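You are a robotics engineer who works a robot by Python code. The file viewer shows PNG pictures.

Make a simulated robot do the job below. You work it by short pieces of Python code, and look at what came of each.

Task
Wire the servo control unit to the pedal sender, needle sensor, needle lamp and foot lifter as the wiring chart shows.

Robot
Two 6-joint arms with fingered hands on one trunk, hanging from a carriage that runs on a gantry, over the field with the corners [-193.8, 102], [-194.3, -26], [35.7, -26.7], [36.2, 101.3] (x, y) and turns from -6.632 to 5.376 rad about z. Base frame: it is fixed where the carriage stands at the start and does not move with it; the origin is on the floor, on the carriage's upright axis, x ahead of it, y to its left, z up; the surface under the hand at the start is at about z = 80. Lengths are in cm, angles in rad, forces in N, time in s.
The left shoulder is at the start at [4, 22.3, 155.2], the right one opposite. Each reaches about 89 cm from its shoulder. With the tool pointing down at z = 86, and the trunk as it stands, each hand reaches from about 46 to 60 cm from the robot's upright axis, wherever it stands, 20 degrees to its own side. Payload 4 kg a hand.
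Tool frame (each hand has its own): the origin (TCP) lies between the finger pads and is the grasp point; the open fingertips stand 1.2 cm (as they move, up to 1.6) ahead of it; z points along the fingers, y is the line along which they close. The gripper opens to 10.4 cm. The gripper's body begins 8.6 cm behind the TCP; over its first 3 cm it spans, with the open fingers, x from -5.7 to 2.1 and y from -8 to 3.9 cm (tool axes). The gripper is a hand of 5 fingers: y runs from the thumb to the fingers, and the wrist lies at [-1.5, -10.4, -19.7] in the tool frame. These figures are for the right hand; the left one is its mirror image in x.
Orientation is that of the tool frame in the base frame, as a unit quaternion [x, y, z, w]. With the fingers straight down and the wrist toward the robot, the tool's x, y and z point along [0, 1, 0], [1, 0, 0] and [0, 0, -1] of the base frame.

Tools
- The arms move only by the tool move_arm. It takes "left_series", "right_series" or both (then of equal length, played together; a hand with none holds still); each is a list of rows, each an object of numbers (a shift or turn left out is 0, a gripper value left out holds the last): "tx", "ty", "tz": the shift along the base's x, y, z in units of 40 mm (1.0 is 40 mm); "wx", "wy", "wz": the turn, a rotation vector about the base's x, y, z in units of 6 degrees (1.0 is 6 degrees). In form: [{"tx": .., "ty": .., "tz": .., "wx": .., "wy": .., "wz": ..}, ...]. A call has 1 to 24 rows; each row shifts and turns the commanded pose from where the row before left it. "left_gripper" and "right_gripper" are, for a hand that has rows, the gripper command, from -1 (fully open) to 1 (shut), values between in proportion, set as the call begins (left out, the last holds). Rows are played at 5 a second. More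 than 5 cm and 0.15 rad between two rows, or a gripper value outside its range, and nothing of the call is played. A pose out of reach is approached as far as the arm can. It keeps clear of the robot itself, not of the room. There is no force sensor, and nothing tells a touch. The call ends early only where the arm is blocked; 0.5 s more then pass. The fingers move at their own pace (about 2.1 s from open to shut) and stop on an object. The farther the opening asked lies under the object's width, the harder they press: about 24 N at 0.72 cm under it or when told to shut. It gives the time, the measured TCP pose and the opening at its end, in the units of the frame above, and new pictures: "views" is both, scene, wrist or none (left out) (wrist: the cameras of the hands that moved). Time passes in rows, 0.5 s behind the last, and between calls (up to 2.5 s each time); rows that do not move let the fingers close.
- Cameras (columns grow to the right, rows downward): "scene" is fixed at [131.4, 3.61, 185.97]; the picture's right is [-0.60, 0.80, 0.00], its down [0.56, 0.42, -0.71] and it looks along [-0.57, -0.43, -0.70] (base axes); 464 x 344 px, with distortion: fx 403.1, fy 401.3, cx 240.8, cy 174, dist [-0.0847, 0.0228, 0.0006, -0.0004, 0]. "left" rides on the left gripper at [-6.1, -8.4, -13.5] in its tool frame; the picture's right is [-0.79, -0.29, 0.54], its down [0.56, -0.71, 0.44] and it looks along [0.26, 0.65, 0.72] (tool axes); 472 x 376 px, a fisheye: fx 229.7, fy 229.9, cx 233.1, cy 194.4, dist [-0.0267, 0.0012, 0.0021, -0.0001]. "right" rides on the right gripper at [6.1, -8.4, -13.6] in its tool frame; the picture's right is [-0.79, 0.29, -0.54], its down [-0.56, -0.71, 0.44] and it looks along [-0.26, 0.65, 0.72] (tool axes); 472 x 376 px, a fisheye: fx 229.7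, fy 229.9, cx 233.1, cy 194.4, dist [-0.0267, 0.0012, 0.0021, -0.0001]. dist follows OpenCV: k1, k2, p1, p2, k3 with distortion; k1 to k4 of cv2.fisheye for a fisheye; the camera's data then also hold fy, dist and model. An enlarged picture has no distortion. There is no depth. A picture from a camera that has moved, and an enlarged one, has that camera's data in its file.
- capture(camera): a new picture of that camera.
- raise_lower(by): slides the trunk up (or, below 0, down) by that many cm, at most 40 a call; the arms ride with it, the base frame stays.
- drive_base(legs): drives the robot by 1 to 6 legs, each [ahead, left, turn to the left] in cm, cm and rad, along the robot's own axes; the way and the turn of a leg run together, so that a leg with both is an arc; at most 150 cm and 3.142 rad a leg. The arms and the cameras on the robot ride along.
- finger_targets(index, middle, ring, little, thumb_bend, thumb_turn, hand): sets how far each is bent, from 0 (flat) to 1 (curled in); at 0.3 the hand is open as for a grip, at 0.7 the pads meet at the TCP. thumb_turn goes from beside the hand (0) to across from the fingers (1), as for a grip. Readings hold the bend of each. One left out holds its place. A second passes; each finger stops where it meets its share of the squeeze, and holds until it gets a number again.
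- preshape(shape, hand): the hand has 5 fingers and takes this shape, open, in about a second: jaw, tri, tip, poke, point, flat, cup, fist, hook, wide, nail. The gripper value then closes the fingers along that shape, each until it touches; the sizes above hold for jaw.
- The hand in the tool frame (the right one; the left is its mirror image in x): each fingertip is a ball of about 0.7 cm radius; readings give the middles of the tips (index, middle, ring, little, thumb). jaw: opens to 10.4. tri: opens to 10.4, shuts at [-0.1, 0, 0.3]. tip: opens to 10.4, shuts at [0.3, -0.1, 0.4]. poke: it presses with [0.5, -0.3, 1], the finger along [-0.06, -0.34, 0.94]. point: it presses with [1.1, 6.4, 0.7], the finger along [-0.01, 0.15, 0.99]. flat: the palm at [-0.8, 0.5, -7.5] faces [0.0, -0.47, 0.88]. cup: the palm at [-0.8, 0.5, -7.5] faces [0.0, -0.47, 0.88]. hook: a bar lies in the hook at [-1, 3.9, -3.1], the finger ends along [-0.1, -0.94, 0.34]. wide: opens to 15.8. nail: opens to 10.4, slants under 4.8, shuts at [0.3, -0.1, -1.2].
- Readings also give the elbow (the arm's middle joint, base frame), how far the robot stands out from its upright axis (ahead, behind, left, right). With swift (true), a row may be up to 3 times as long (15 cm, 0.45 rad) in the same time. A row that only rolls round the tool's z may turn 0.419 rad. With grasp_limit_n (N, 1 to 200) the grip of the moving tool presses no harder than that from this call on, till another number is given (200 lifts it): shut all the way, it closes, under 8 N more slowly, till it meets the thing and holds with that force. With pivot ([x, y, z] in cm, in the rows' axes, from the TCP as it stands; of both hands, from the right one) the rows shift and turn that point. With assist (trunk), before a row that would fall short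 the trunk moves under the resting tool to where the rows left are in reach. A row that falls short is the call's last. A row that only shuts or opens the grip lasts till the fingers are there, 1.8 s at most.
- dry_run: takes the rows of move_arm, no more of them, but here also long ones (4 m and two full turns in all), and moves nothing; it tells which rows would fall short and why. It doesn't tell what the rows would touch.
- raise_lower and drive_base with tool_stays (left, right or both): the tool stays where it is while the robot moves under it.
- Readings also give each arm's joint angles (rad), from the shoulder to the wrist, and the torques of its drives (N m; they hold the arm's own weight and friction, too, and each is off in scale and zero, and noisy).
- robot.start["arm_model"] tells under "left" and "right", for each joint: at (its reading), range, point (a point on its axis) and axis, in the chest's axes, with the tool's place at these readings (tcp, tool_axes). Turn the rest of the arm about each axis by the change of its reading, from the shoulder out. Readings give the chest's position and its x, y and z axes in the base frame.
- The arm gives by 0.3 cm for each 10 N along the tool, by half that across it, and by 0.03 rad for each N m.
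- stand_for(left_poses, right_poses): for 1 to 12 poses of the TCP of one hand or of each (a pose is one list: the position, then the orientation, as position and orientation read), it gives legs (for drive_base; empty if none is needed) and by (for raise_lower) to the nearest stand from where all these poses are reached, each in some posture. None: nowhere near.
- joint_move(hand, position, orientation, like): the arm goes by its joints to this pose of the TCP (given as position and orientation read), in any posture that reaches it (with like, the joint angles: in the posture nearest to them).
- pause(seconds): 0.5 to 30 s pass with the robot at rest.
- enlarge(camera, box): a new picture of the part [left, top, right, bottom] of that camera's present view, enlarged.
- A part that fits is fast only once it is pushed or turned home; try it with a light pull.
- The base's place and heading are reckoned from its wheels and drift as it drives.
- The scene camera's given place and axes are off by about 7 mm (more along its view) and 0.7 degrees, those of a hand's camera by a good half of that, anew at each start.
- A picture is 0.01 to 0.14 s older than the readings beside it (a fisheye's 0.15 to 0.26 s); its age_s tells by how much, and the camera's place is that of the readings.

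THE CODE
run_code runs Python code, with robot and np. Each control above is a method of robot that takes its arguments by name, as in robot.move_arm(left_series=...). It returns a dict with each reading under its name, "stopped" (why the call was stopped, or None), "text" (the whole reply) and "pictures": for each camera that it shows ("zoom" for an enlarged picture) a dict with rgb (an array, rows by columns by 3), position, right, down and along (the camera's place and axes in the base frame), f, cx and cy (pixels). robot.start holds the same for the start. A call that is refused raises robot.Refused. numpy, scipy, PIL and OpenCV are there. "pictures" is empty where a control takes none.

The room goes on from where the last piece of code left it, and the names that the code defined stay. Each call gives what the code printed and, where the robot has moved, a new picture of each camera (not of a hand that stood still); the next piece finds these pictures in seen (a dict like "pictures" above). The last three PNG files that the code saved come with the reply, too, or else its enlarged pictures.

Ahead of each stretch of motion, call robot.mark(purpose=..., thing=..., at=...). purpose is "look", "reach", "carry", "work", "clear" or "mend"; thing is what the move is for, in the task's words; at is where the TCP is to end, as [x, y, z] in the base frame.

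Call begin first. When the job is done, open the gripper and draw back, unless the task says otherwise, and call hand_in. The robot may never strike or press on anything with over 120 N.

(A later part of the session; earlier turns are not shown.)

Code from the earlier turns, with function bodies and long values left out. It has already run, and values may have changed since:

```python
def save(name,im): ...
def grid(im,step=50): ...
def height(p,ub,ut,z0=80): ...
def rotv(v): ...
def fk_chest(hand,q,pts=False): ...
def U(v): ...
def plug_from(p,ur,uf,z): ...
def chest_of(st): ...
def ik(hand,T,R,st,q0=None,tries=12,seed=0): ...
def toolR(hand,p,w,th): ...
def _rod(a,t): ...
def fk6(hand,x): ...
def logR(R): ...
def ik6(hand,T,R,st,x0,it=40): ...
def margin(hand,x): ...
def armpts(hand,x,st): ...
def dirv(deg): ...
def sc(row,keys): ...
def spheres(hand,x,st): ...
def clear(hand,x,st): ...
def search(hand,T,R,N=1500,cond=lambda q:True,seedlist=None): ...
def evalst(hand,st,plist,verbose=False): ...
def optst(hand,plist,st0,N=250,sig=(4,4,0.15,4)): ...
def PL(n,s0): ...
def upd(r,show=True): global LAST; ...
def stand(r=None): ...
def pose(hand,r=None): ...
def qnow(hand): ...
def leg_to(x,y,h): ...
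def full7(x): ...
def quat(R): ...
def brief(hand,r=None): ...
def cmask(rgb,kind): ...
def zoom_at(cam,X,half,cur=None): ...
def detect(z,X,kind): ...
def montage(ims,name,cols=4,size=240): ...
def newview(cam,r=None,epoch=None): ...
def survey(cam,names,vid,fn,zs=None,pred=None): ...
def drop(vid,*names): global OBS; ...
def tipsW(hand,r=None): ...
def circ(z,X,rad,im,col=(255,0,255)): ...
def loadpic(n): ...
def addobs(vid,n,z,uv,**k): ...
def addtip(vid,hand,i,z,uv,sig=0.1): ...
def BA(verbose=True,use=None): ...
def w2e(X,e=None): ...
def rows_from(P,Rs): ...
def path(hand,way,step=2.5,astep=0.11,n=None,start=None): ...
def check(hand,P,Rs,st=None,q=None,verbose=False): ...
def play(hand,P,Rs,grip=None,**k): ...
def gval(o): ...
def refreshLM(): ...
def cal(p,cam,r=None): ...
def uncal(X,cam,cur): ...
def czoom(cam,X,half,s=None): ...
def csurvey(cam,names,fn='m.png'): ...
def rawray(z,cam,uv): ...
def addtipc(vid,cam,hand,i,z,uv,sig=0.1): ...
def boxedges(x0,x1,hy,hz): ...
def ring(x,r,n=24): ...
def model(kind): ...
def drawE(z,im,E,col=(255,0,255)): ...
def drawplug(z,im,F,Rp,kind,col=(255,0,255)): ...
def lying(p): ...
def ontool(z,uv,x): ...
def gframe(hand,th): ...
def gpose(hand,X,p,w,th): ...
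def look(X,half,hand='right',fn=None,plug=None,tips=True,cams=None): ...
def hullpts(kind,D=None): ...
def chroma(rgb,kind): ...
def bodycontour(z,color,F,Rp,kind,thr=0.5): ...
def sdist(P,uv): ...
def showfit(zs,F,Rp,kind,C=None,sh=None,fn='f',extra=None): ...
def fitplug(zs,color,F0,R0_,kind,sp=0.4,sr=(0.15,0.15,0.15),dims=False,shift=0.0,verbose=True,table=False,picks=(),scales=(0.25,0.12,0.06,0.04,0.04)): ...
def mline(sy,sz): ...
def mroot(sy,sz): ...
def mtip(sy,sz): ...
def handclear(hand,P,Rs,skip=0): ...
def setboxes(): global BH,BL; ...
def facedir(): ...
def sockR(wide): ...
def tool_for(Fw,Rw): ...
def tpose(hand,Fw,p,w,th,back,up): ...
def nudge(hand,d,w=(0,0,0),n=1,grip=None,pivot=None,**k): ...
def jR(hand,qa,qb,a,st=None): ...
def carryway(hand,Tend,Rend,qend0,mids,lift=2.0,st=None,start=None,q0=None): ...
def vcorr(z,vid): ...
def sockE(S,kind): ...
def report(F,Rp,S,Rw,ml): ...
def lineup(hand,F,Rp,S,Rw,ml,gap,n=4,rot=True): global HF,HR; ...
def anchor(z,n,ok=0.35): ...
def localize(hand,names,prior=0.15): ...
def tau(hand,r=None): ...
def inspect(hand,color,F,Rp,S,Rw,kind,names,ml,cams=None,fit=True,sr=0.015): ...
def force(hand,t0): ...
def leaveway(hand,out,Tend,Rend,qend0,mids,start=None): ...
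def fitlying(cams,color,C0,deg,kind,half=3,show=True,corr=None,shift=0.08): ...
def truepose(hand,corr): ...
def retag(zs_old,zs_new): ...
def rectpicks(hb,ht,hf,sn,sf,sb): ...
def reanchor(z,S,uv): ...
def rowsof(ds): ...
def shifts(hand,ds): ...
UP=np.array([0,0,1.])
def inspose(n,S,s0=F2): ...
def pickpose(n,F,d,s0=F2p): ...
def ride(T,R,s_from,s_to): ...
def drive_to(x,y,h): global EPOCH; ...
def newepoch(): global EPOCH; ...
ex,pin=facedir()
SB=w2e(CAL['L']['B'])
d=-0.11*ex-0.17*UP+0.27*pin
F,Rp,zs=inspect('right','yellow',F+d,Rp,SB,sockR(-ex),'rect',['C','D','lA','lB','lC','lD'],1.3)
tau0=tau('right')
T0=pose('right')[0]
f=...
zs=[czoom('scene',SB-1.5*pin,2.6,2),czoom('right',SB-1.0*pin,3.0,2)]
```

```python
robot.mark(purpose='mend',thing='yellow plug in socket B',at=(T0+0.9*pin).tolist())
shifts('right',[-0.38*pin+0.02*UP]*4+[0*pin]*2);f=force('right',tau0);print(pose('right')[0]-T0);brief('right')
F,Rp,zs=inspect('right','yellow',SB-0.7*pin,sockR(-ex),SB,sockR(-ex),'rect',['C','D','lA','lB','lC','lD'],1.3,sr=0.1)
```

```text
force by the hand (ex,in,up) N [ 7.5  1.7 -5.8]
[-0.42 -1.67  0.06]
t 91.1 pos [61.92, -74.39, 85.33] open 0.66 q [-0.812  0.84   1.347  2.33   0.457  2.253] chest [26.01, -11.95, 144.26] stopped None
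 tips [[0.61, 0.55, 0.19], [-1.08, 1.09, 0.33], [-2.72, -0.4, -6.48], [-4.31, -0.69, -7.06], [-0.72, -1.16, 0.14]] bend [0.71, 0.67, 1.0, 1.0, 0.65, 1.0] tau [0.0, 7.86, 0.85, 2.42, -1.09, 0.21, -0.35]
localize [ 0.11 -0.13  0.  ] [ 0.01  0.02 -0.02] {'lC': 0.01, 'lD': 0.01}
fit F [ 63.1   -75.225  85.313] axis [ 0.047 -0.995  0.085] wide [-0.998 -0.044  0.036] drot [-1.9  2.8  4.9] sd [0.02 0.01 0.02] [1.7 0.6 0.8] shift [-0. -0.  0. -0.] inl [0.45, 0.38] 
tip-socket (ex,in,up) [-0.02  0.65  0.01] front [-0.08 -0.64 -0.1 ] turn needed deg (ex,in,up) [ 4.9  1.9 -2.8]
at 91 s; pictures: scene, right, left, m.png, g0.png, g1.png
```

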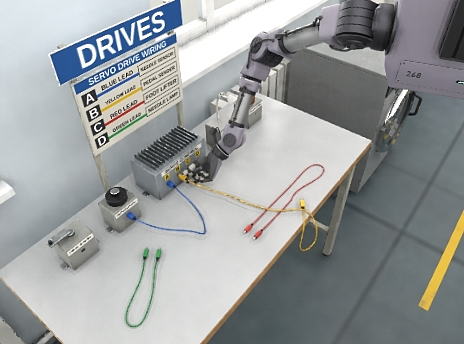

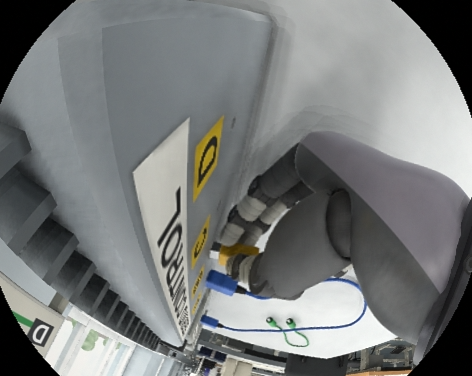

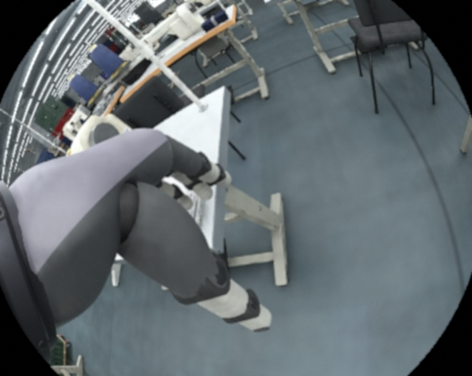

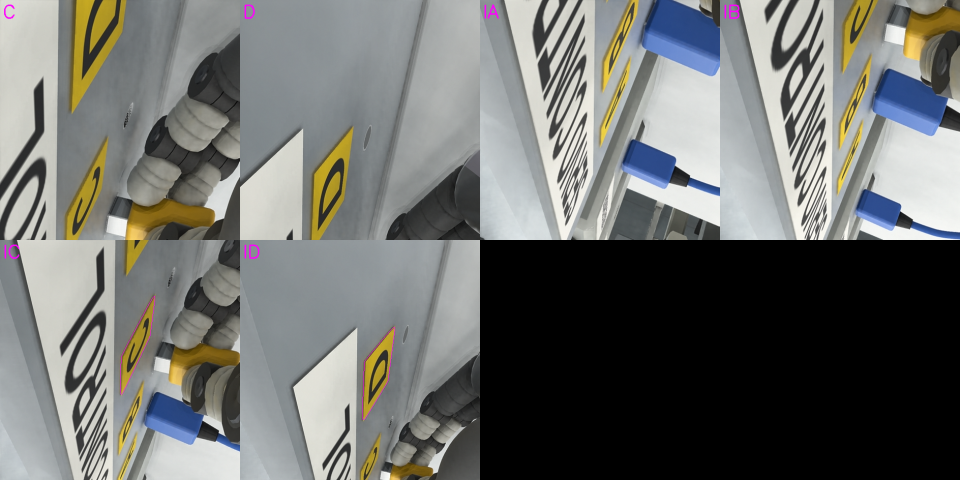

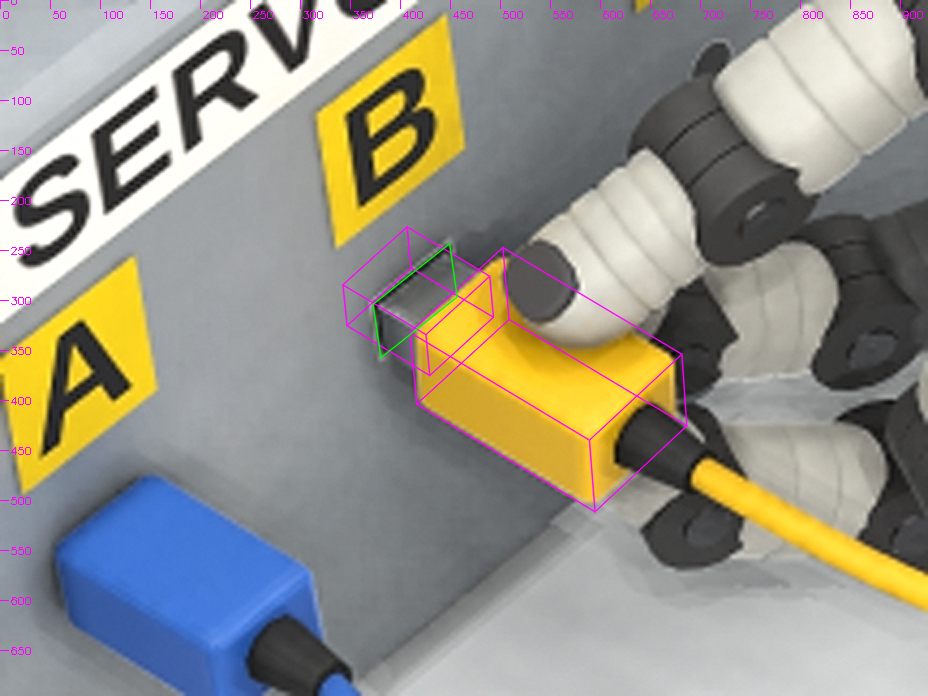

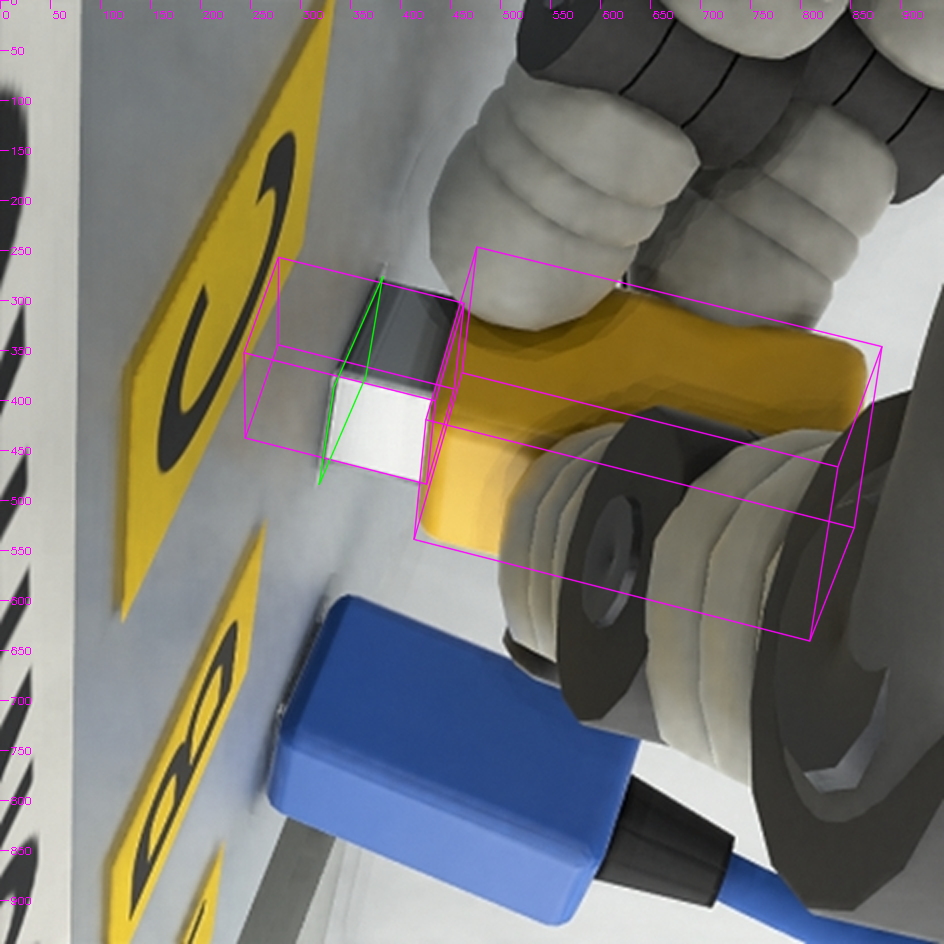

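```python
nudge('right',[0,0,0],grip=gval(2.3));brief('right')
d=-0.71*pin+0.31*ex+0.02*UP
shifts('right',[d/3]*3+[0*d]*2);brief('right');print(pose('right')[0]-T0)
F,Rp,zs=inspect('right','yellow',F,Rp,SB,sockR(-ex),'rect',['C','D','lA','lB','lC','lD'],1.3,sr=0.1)
```

```text
t 92.6 pos [62.34, -74.11, 85.41] open 2.35 q [-0.806  0.84   1.347  2.325  0.456  2.255] chest [26.12, -11.85, 144.17] stopped None
 tips [[0.66, 1.94, 0.42], [-1.03, 1.81, 0.41], [-2.61, -0.64, -5.7], [-4.23, -0.87, -6.32], [0.02, -1.98, 0.31]] bend [0.61, 0.61, 0.96, 0.97, 0.61, 1.0] tau [-2.78, 6.59, 0.79, 1.12, -0.4, 0.71, -0.15]
t 93.8 pos [62.68, -73.34, 85.36] open 2.27 q [-0.803  0.84   1.363  2.353  0.466  2.22 ] chest [26.12, -11.85, 144.17] stopped None
 tips [[0.7, 1.86, 0.35], [-1.03, 1.81, 0.41], [-2.56, -0.8, -5.61], [-4.25, -0.88, -6.18], [0.02, -1.98, 0.31]] bend [0.61, 0.61, 0.95, 0.96, 0.62, 1.0] tau [-3.02, 6.21, 0.76, 1.2, -0.54, 0.71, -0.05]
[ 0.34 -0.62  0.09]
localize [-0.04 -0.16 -0.07] [-0.04 -0.06 -0.03] {'C': 0.03, 'D': 0.03, 'lA': 0.02, 'lB': 0.01, 'lC': 0.02, 'lD': 0.07}
fit F [ 63.163 -75.193  85.367] axis [-0.007 -0.998  0.069] wide [-0.999  0.01   0.05 ] drot [-1.  -3.  -1.1] sd [0.02 0.01 0.02] [1.1 0.6 0.6] shift [-0. -0.  0. -0.] inl [0.37, 0.68] 
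tip-socket (ex,in,up) [-0.03  0.62  0.04] front [-0.02 -0.67 -0.05] turn needed deg (ex,in,up) [3.9 2.9 0.3]
at 94 s; pictures: scene, right, m.png, g0.png, g1.png
```

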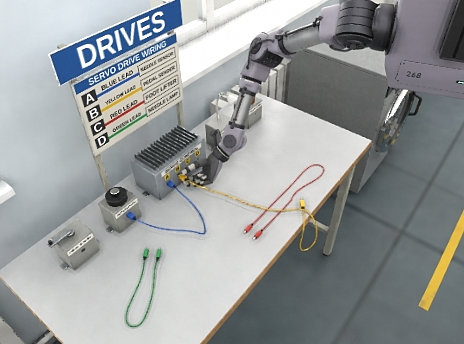

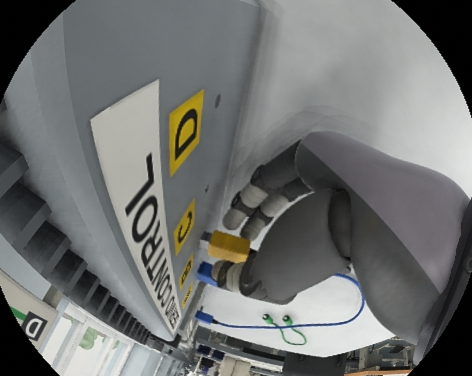

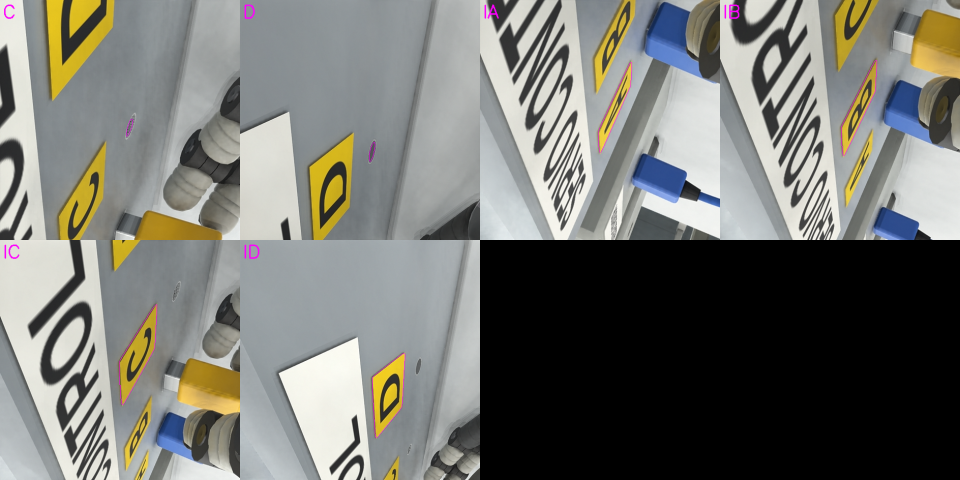

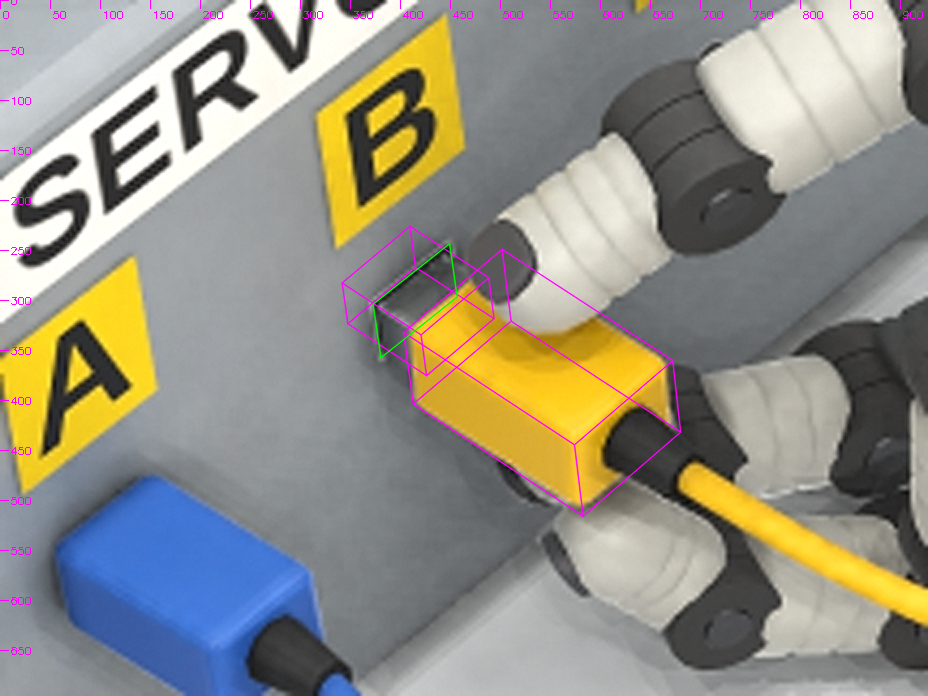

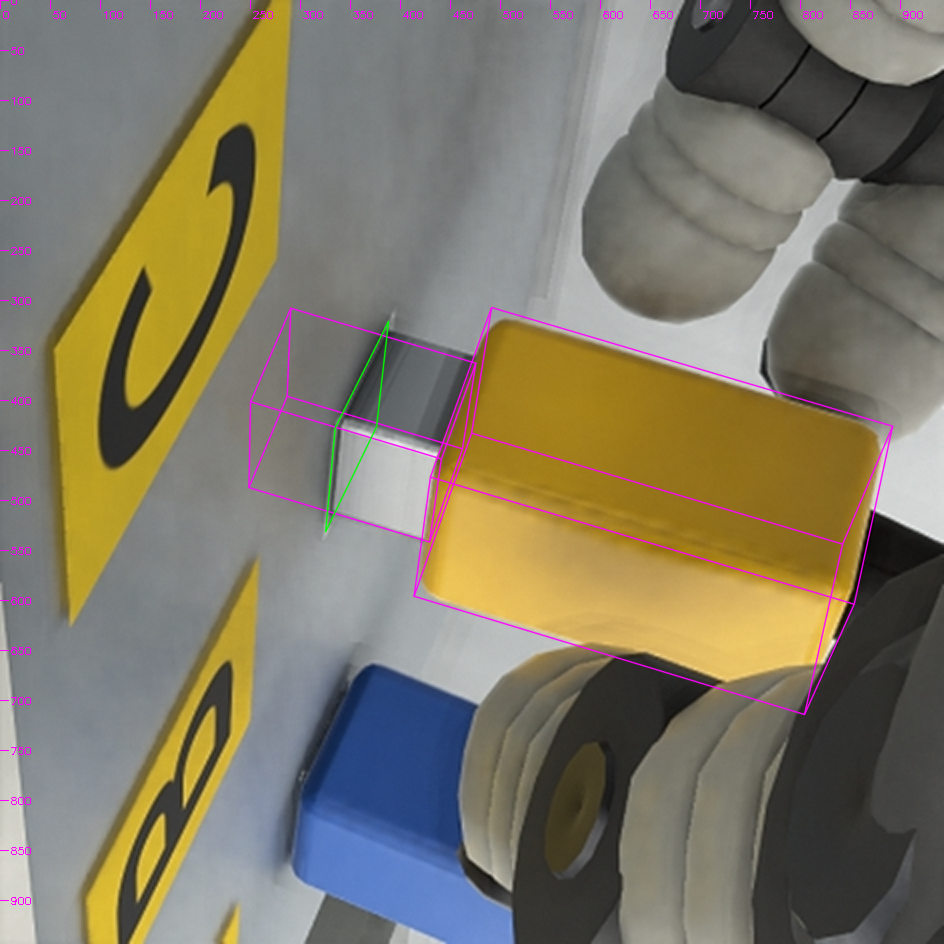

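```python
st=stand();qn=qnow('right');c,Rc=chest_of(st);t,r_,P_,A_=fk6('right',qn);Tn=Rc@t+c;Rn=Rc@r_
# commanded at the peak, relative to the present (unloaded) pose
Tc=Tn-(-0.71*pin+0.31*ex+0.02*UP)+1.52*pin-0.08*UP
qc,_=ik6('right',Tc,Rn,st,qn);qm=np.array([-0.805,0.836,1.321,2.267,0.429,2.311]);dt=np.array([-4.93,10.11,-5.19,-0.53,4.3,0.43])-tau('right')
print(qc-qm,dt,dt/(qc-qm))
B=np.c_[ex,pin,UP];J=(np.cross(A_,t-P_)/100)@Rc.T@B;Jw=A_@Rc.T@B
print('deflection',(qc-qm)@J*100,np.degrees((qc-qm)@Jw))
```

```text
[ 0.013  0.005 -0.026  0.002 -0.01   0.001] [-1.91  3.9  -6.39  0.01  3.59  0.48] [-146.6    848.753  245.421    5.917 -359.762  651.907]
deflection [0.294 0.816 0.04 ] [-0.496 -0.06  -0.355]
at 94 s; pictures: none, as the robot has not moved
```

```python
tau0=tau('right');T0=pose('right')[0]
robot.mark(purpose='work',thing='yellow plug into socket B',at=(T0+0.67*pin).tolist())
upd(robot.move_arm(right_series=[{'tx':0}]*3,right_gripper=1.0));brief('right');force('right',tau0)
shifts('right',[0.25*pin]*4+[0*pin]);f=force('right',tau0);print(pose('right')[0]-T0);brief('right')
F,Rp,zs=inspect('right','yellow',F+0.3*pin,sockR(-ex),SB,sockR(-ex),'rect',['C','D','lA','lB','lC','lD'],1.3,sr=0.05)
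```

```text
t 95.3 pos [62.7, -73.38, 85.4] open 0.9 q [-0.803  0.84   1.363  2.353  0.468  2.22 ] chest [26.12, -11.86, 144.17] stopped None
 tips [[0.78, 1.13, 0.32], [-1.0, 1.18, 0.32], [-2.57, -0.81, -6.18], [-4.16, -0.91, -6.6], [-0.1, -1.13, 0.25]] bend [0.67, 0.67, 0.99, 0.99, 0.67, 1.0] tau [-3.42, 5.68, 0.83, 1.3, -0.31, 0.42, -0.07]
force by the hand (ex,in,up) N [-0.8 -0.6 -0.5]
force by the hand (ex,in,up) N [-2.5  8.2  3.8]
[ 0.03 -0.3  -0.04]
t 96.5 pos [62.71, -73.64, 85.32] open 0.8 q [-0.801  0.84   1.347  2.323  0.452  2.253] chest [25.87, -11.78, 144.15] stopped None
 tips [[0.6, 1.02, 0.25], [-1.06, 1.28, 0.38], [-2.72, -0.51, -6.5], [-4.29, -0.72, -7.02], [-0.27, -1.1, 0.29]] bend [0.68, 0.67, 1.0, 1.0, 0.67, 1.0] tau [-5.72, 7.89, 0.89, -2.99, -0.29, 3.03, 0.26]
localize [ 0.17 -0.07 -0.08] [ 0.01 -0.03 -0.05] {'lB': 0.01, 'lC': 0.03, 'lD': 0.02}
fit F [ 63.166 -75.198  85.322] axis [ 0.007 -0.995  0.098] wide [-1.    -0.004  0.026] drot [-1.5  0.5  5.6] sd [0.02 0.01 0.02] [1.3 0.6 0.7] shift [-0. -0.  0. -0.] inl [0.41, 0.48] 
tip-socket (ex,in,up) [-0.    0.62  0.03] front [-0.02 -0.67 -0.1 ] turn needed deg (ex,in,up) [ 5.6  1.5 -0.5]
at 97 s; pictures: scene, right, m.png, g0.png, g1.png
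```

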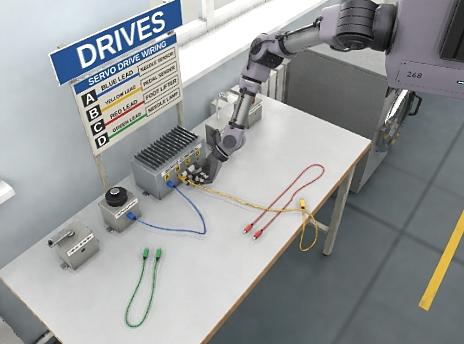

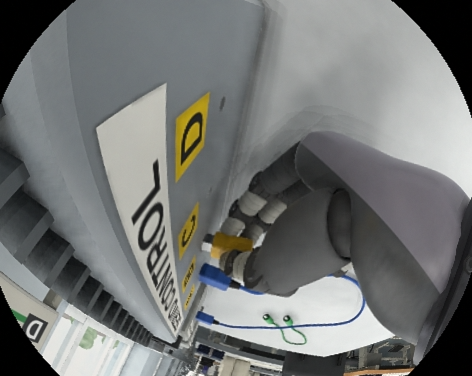

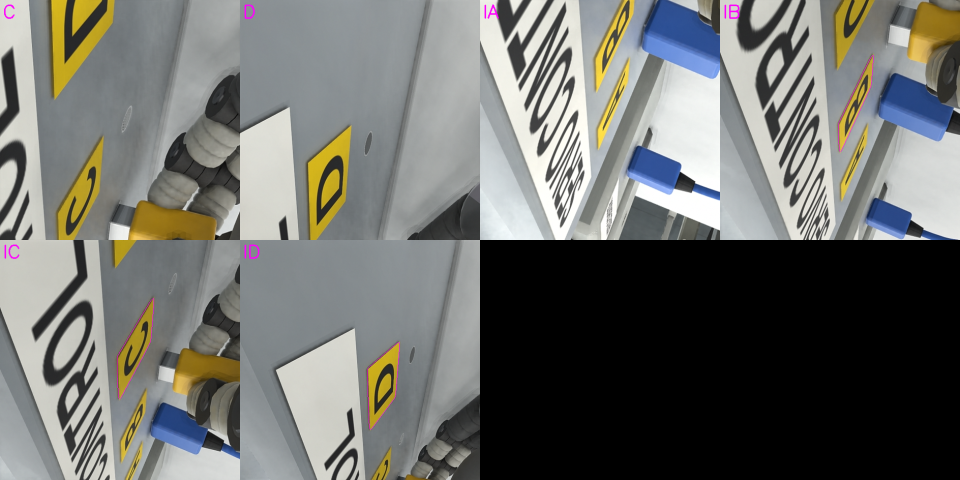

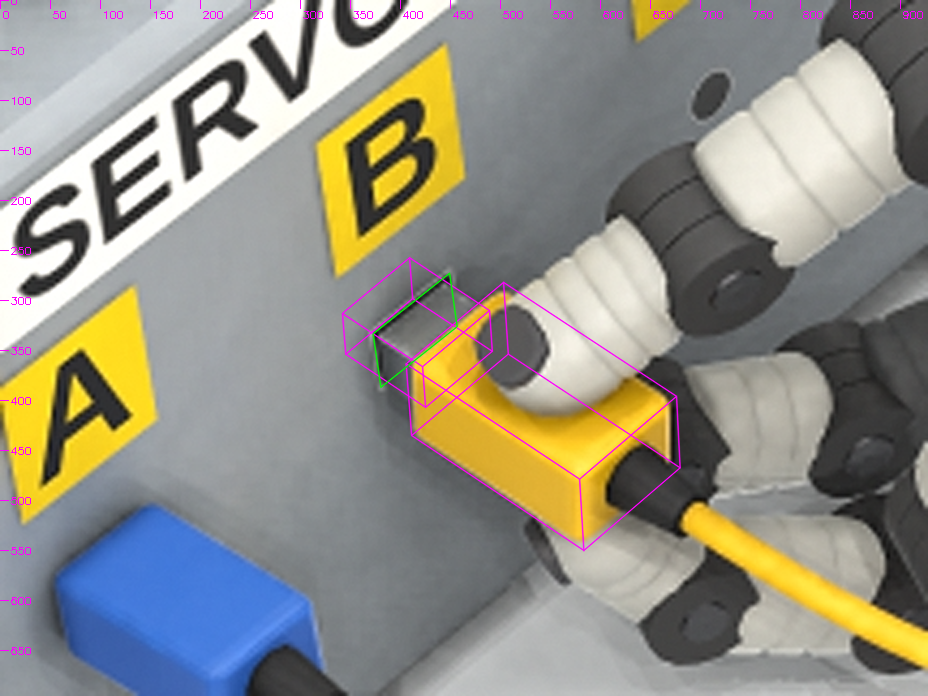

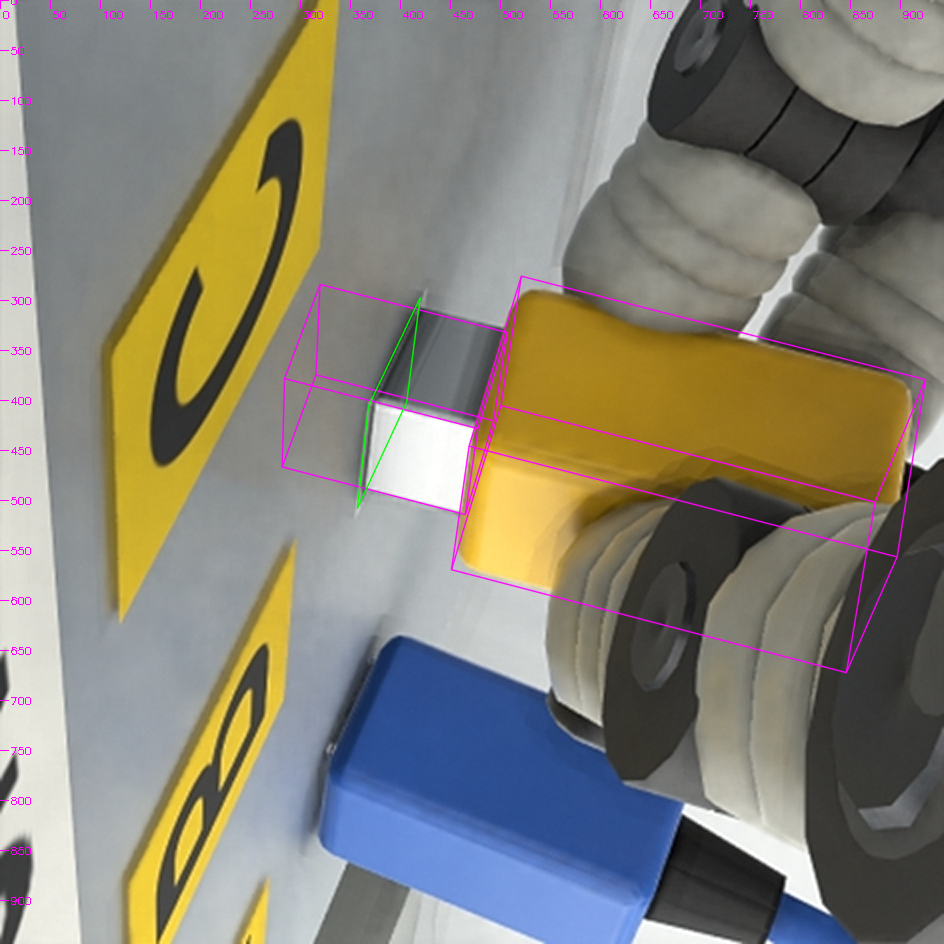

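```python
tip=F+1.3*Rp[:,0];T,R=pose('right')
nudge('right',0.12*UP+0.1*pin,np.radians(4.0)*ex,n=4,pivot=tip-T);upd(robot.pause(seconds=0.5));f=force('right',tau0);print(pose('right')[0]-T0);brief('right')
F,Rp,zs=inspect('right','yellow',F+0.2*pin,sockR(-ex),SB,sockR(-ex),'rect',['C','D','lA','lB','lC','lD'],1.3,sr=0.05)
```

```text
force by the hand (ex,in,up) N [-0.7  8.9  2.1]
[-0.06 -0.43  0.08]
t 98.1 pos [62.62, -73.77, 85.44] open 0.75 q [-0.831  0.873  1.361  2.316  0.407  2.344] chest [25.86, -11.79, 144.14] stopped None
 tips [[0.55, 1.15, 0.37], [-1.06, 1.28, 0.38], [-2.63, -0.32, -6.66], [-4.29, -0.72, -7.02], [-0.16, -1.16, 0.34]] bend [0.68, 0.67, 1.0, 1.0, 0.67, 1.0] tau [-4.78, 7.82, 0.9, -3.05, -0.43, 3.4, 0.19]
localize [ 0.1  -0.18 -0.08] [ 0.01  0.   -0.04] {'lC': 0.02, 'lD': 0.02}
fit F [ 63.127 -75.437  85.38 ] axis [ 0.015 -0.999  0.03 ] wide [-0.999 -0.014  0.032] drot [-1.8  1.   1.7] sd [0.02 0.01 0.02] [1.4 0.6 0.6] shift [-0. -0.  0. -0.] inl [0.42, 0.45] 
tip-socket (ex,in,up) [-0.03  0.87  0.  ] front [-0.06 -0.43 -0.04] turn needed deg (ex,in,up) [ 1.7  1.8 -1. ]
at 98 s; pictures: scene, right, m.png, g0.png, g1.png
```

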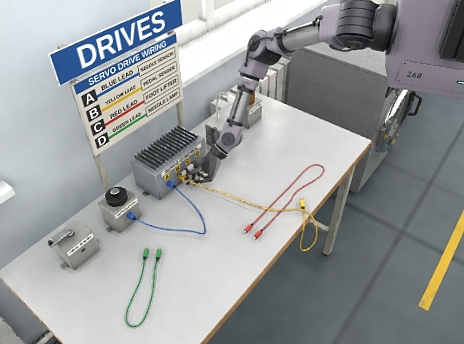

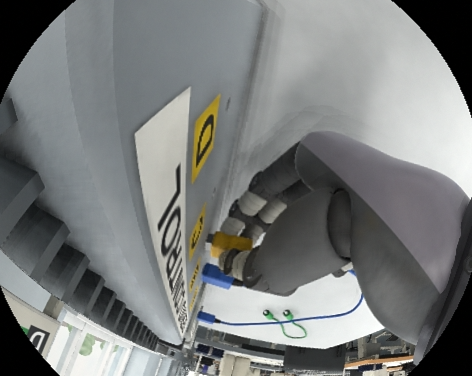

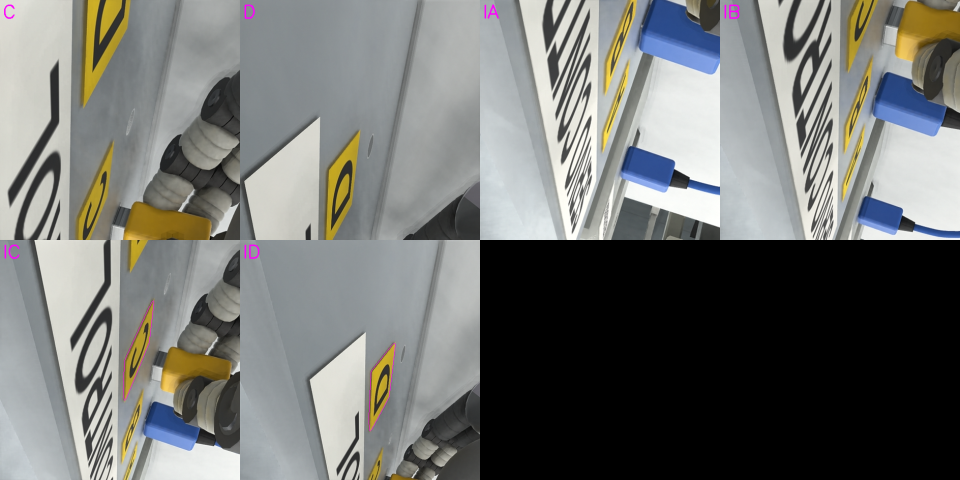

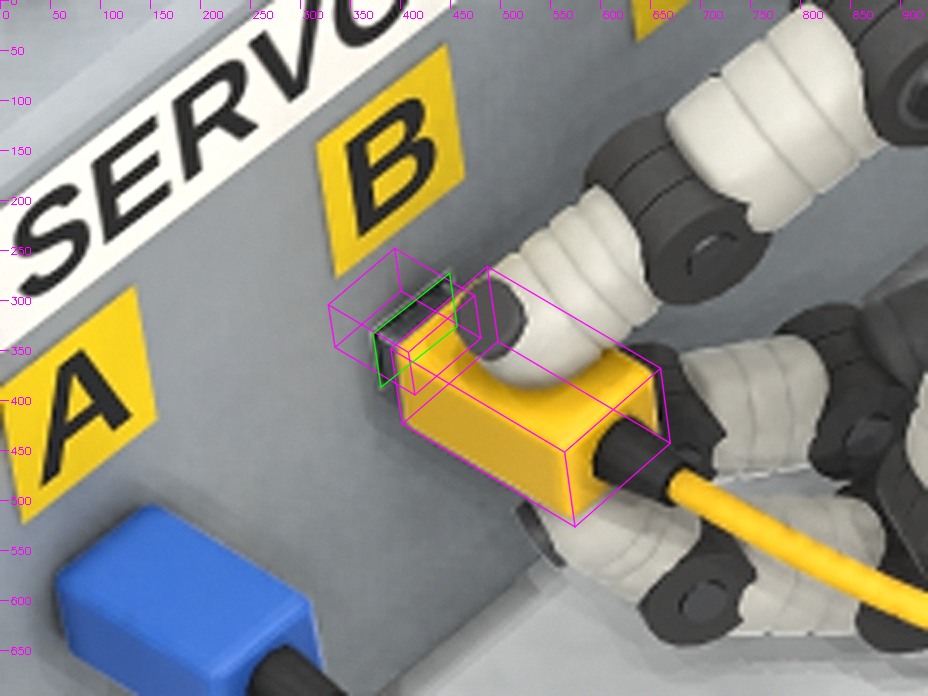

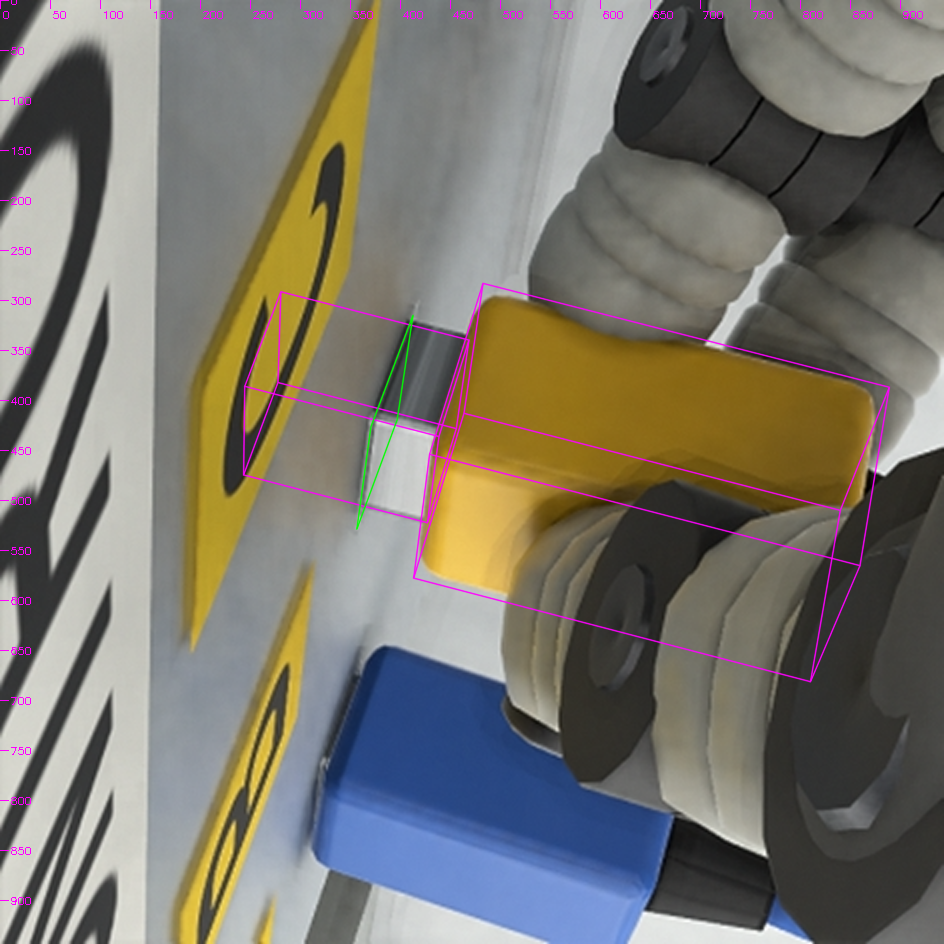

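```python
print('camera from face',(SB-zs[1]['position'])@pin,zs[1]['position'])
tip=F+1.3*Rp[:,0];T,R=pose('right')
nudge('right',0.08*UP+0.95*pin+0.04*ex,np.radians(-1.0)*UP,n=4,pivot=tip-T);f=force('right',tau0);print(pose('right')[0]-T0);brief('right')
F,Rp,zs=inspect('right','yellow',SB,sockR(-ex),SB,sockR(-ex),'rect',['lB','lC','lD'],1.3,sr=0.03)
```

```text
camera from face 1.6020907331318064 [ 49.066 -74.22   93.859]
force by the hand (ex,in,up) N [-2.3 13.7  4.5]
[-0.05 -0.91  0.08]
t 99.1 pos [62.63, -74.25, 85.44] open 0.78 q [-0.829  0.88   1.346  2.327  0.4    2.36 ] chest [25.91, -11.6, 144.27] stopped None
 tips [[0.55, 1.15, 0.37], [-1.07, 1.23, 0.35], [-2.63, -0.32, -6.66], [-4.29, -0.72, -7.02], [-0.16, -1.16, 0.34]] bend [0.68, 0.67, 1.0, 1.0, 0.67, 1.0] tau [-6.49, 8.77, 1.05, -5.64, -0.43, 4.62, 0.39]
localize [ 0.   -0.09  0.02] [0.   0.   0.02] {'lD': 0.0}
fit F [ 63.173 -75.873  85.425] axis [-0.008 -1.     0.003] wide [-1.     0.008  0.015] drot [-0.9 -0.3  0.1] sd [0.02 0.01 0.02] [1.2 0.6 0.6] shift [-0. -0.  0. -0.] inl [0.42, 0.46] 
tip-socket (ex,in,up) [-0.01  1.31  0.01] front [-0.01  0.01  0.01] turn needed deg (ex,in,up) [0.1 0.9 0.3]
at 99 s; pictures: scene, right, m.png, g0.png, g1.png
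```

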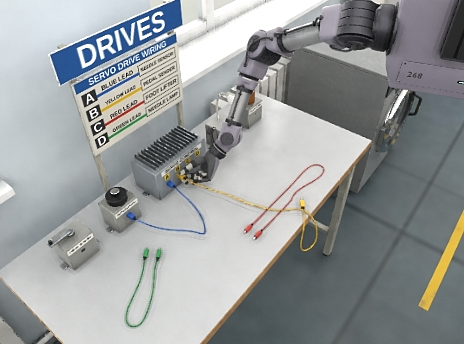

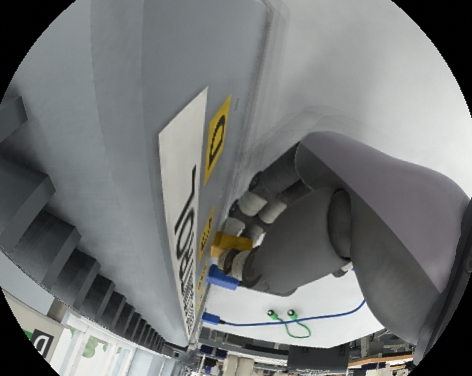

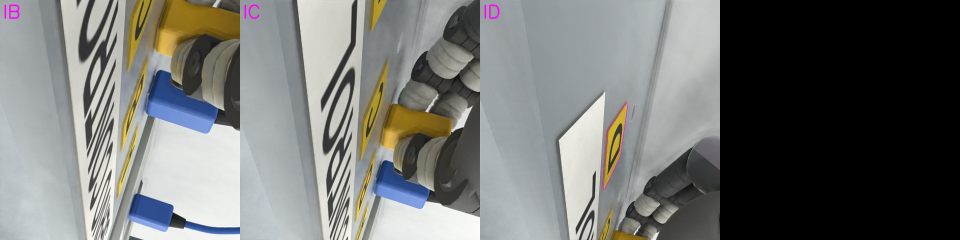

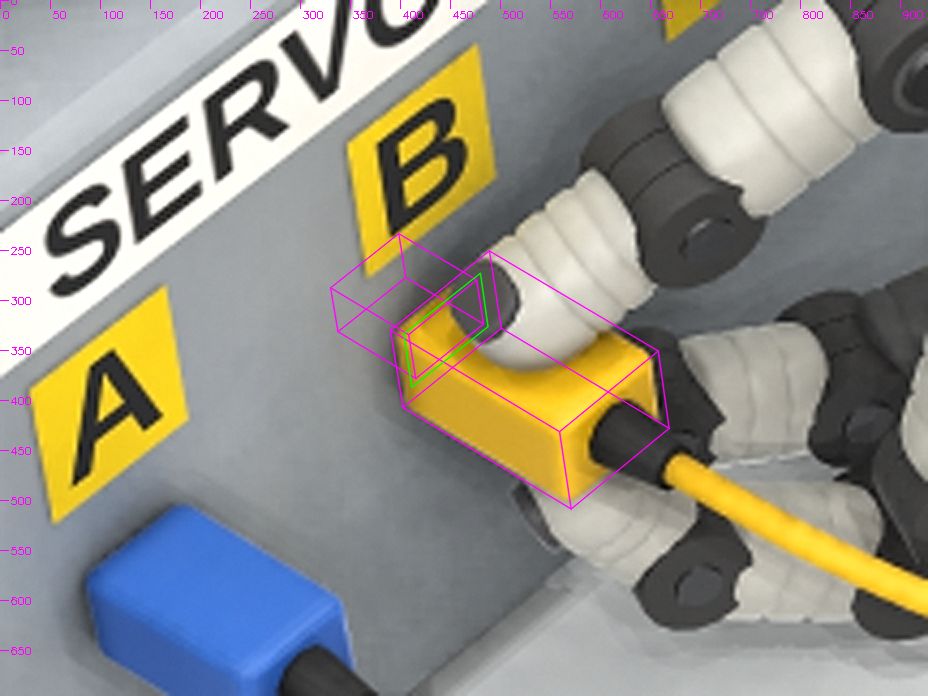

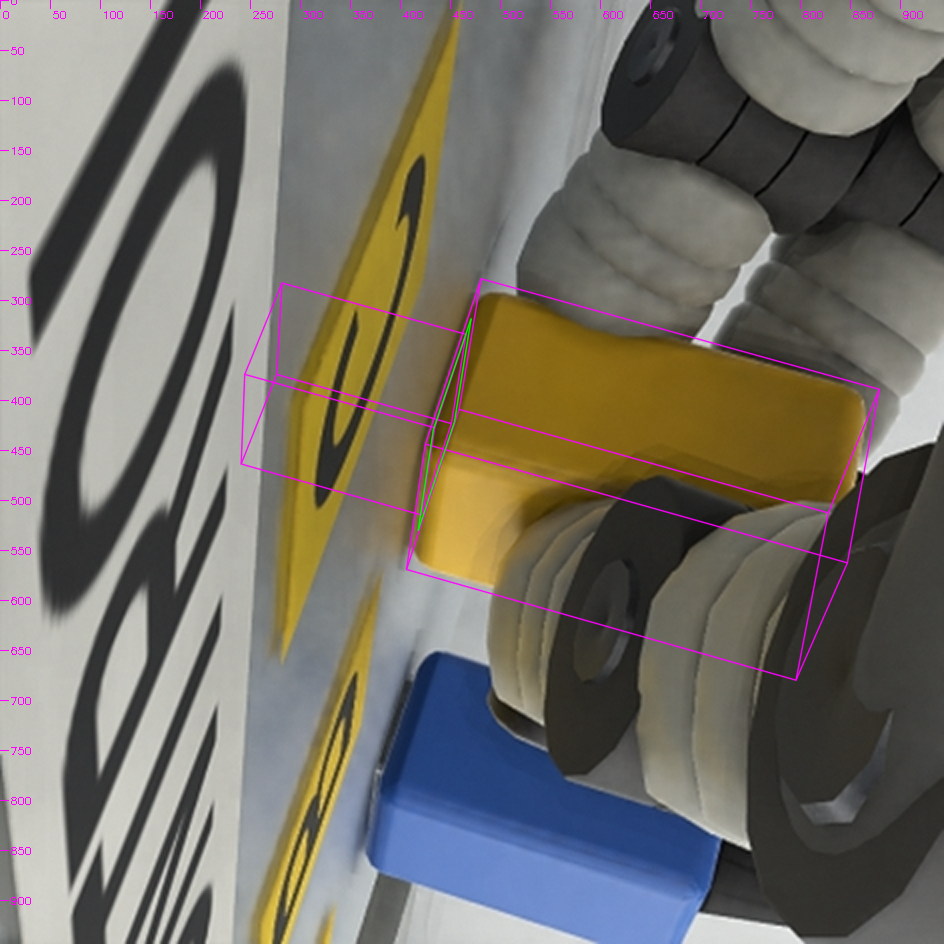

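```python
shifts('right',[-0.36*pin-0.03*UP]*5+[0*pin]);f=force('right',tau0);print(pose('right')[0]-T0);brief('right')
F,Rp,zs=inspect('right','yellow',SB,sockR(-ex),SB,sockR(-ex),'rect',['lB','lC','lD'],1.3,sr=0.03)
Fy2,dy2=fitlying(('scene',),'yellow',[44.8,-34.8,81],-143,'rect',show=True,half=5)
c2=czoom('scene',[48,-36,78],14,2);save('c2.png',grid(c2['rgb']))
```

```text
force by the hand (ex,in,up) N [ 2.4 -6.  -3.4]
[-0.08 -0.91  0.23]
t 100.5 pos [62.6, -74.25, 85.59] open 0.78 q [-0.822  0.874  1.365  2.379  0.428  2.295] chest [26.07, -12.12, 144.24] stopped None
 tips [[0.71, 1.22, 0.44], [-0.99, 1.16, 0.36], [-2.63, -0.32, -6.66], [-4.29, -0.72, -7.02], [-0.16, -1.16, 0.34]] bend [0.67, 0.66, 1.0, 1.0, 0.67, 1.0] tau [-1.01, 5.38, 0.93, 4.49, -0.53, -1.57, -0.41]
localize [ 0.08 -0.15 -0.02] [ 0.01  0.01 -0.02] {'lC': 0.01, 'lD': 0.01}
fit F [ 63.161 -75.886  85.411] axis [-0.015 -1.    -0.014] wide [-1.     0.015  0.021] drot [-1.2 -0.7 -0.8] sd [0.02 0.01 0.02] [1.2 0.6 0.6] shift [-0. -0.  0. -0.] inl [0.41, 0.45] 
tip-socket (ex,in,up) [-0.04  1.32 -0.03] front [-0.02  0.02 -0.01] turn needed deg (ex,in,up) [-0.8  1.2  0.7]
fit F [ 44.251 -35.597  80.983] axis [-0.807 -0.591  0.004] wide [-0.004  0.011  1.   ] drot [ 0.6 -0.2 -0.8] sd [0.11 0.09 0.03] [0.5 0.4 0.7] shift [-0.01 -0.02] inl [0.23] 
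front [ 44.251 -35.597  80.983] yaw -143.8
at 101 s; pictures: scene, right, left, g1.png, f0.png, c2.png
```

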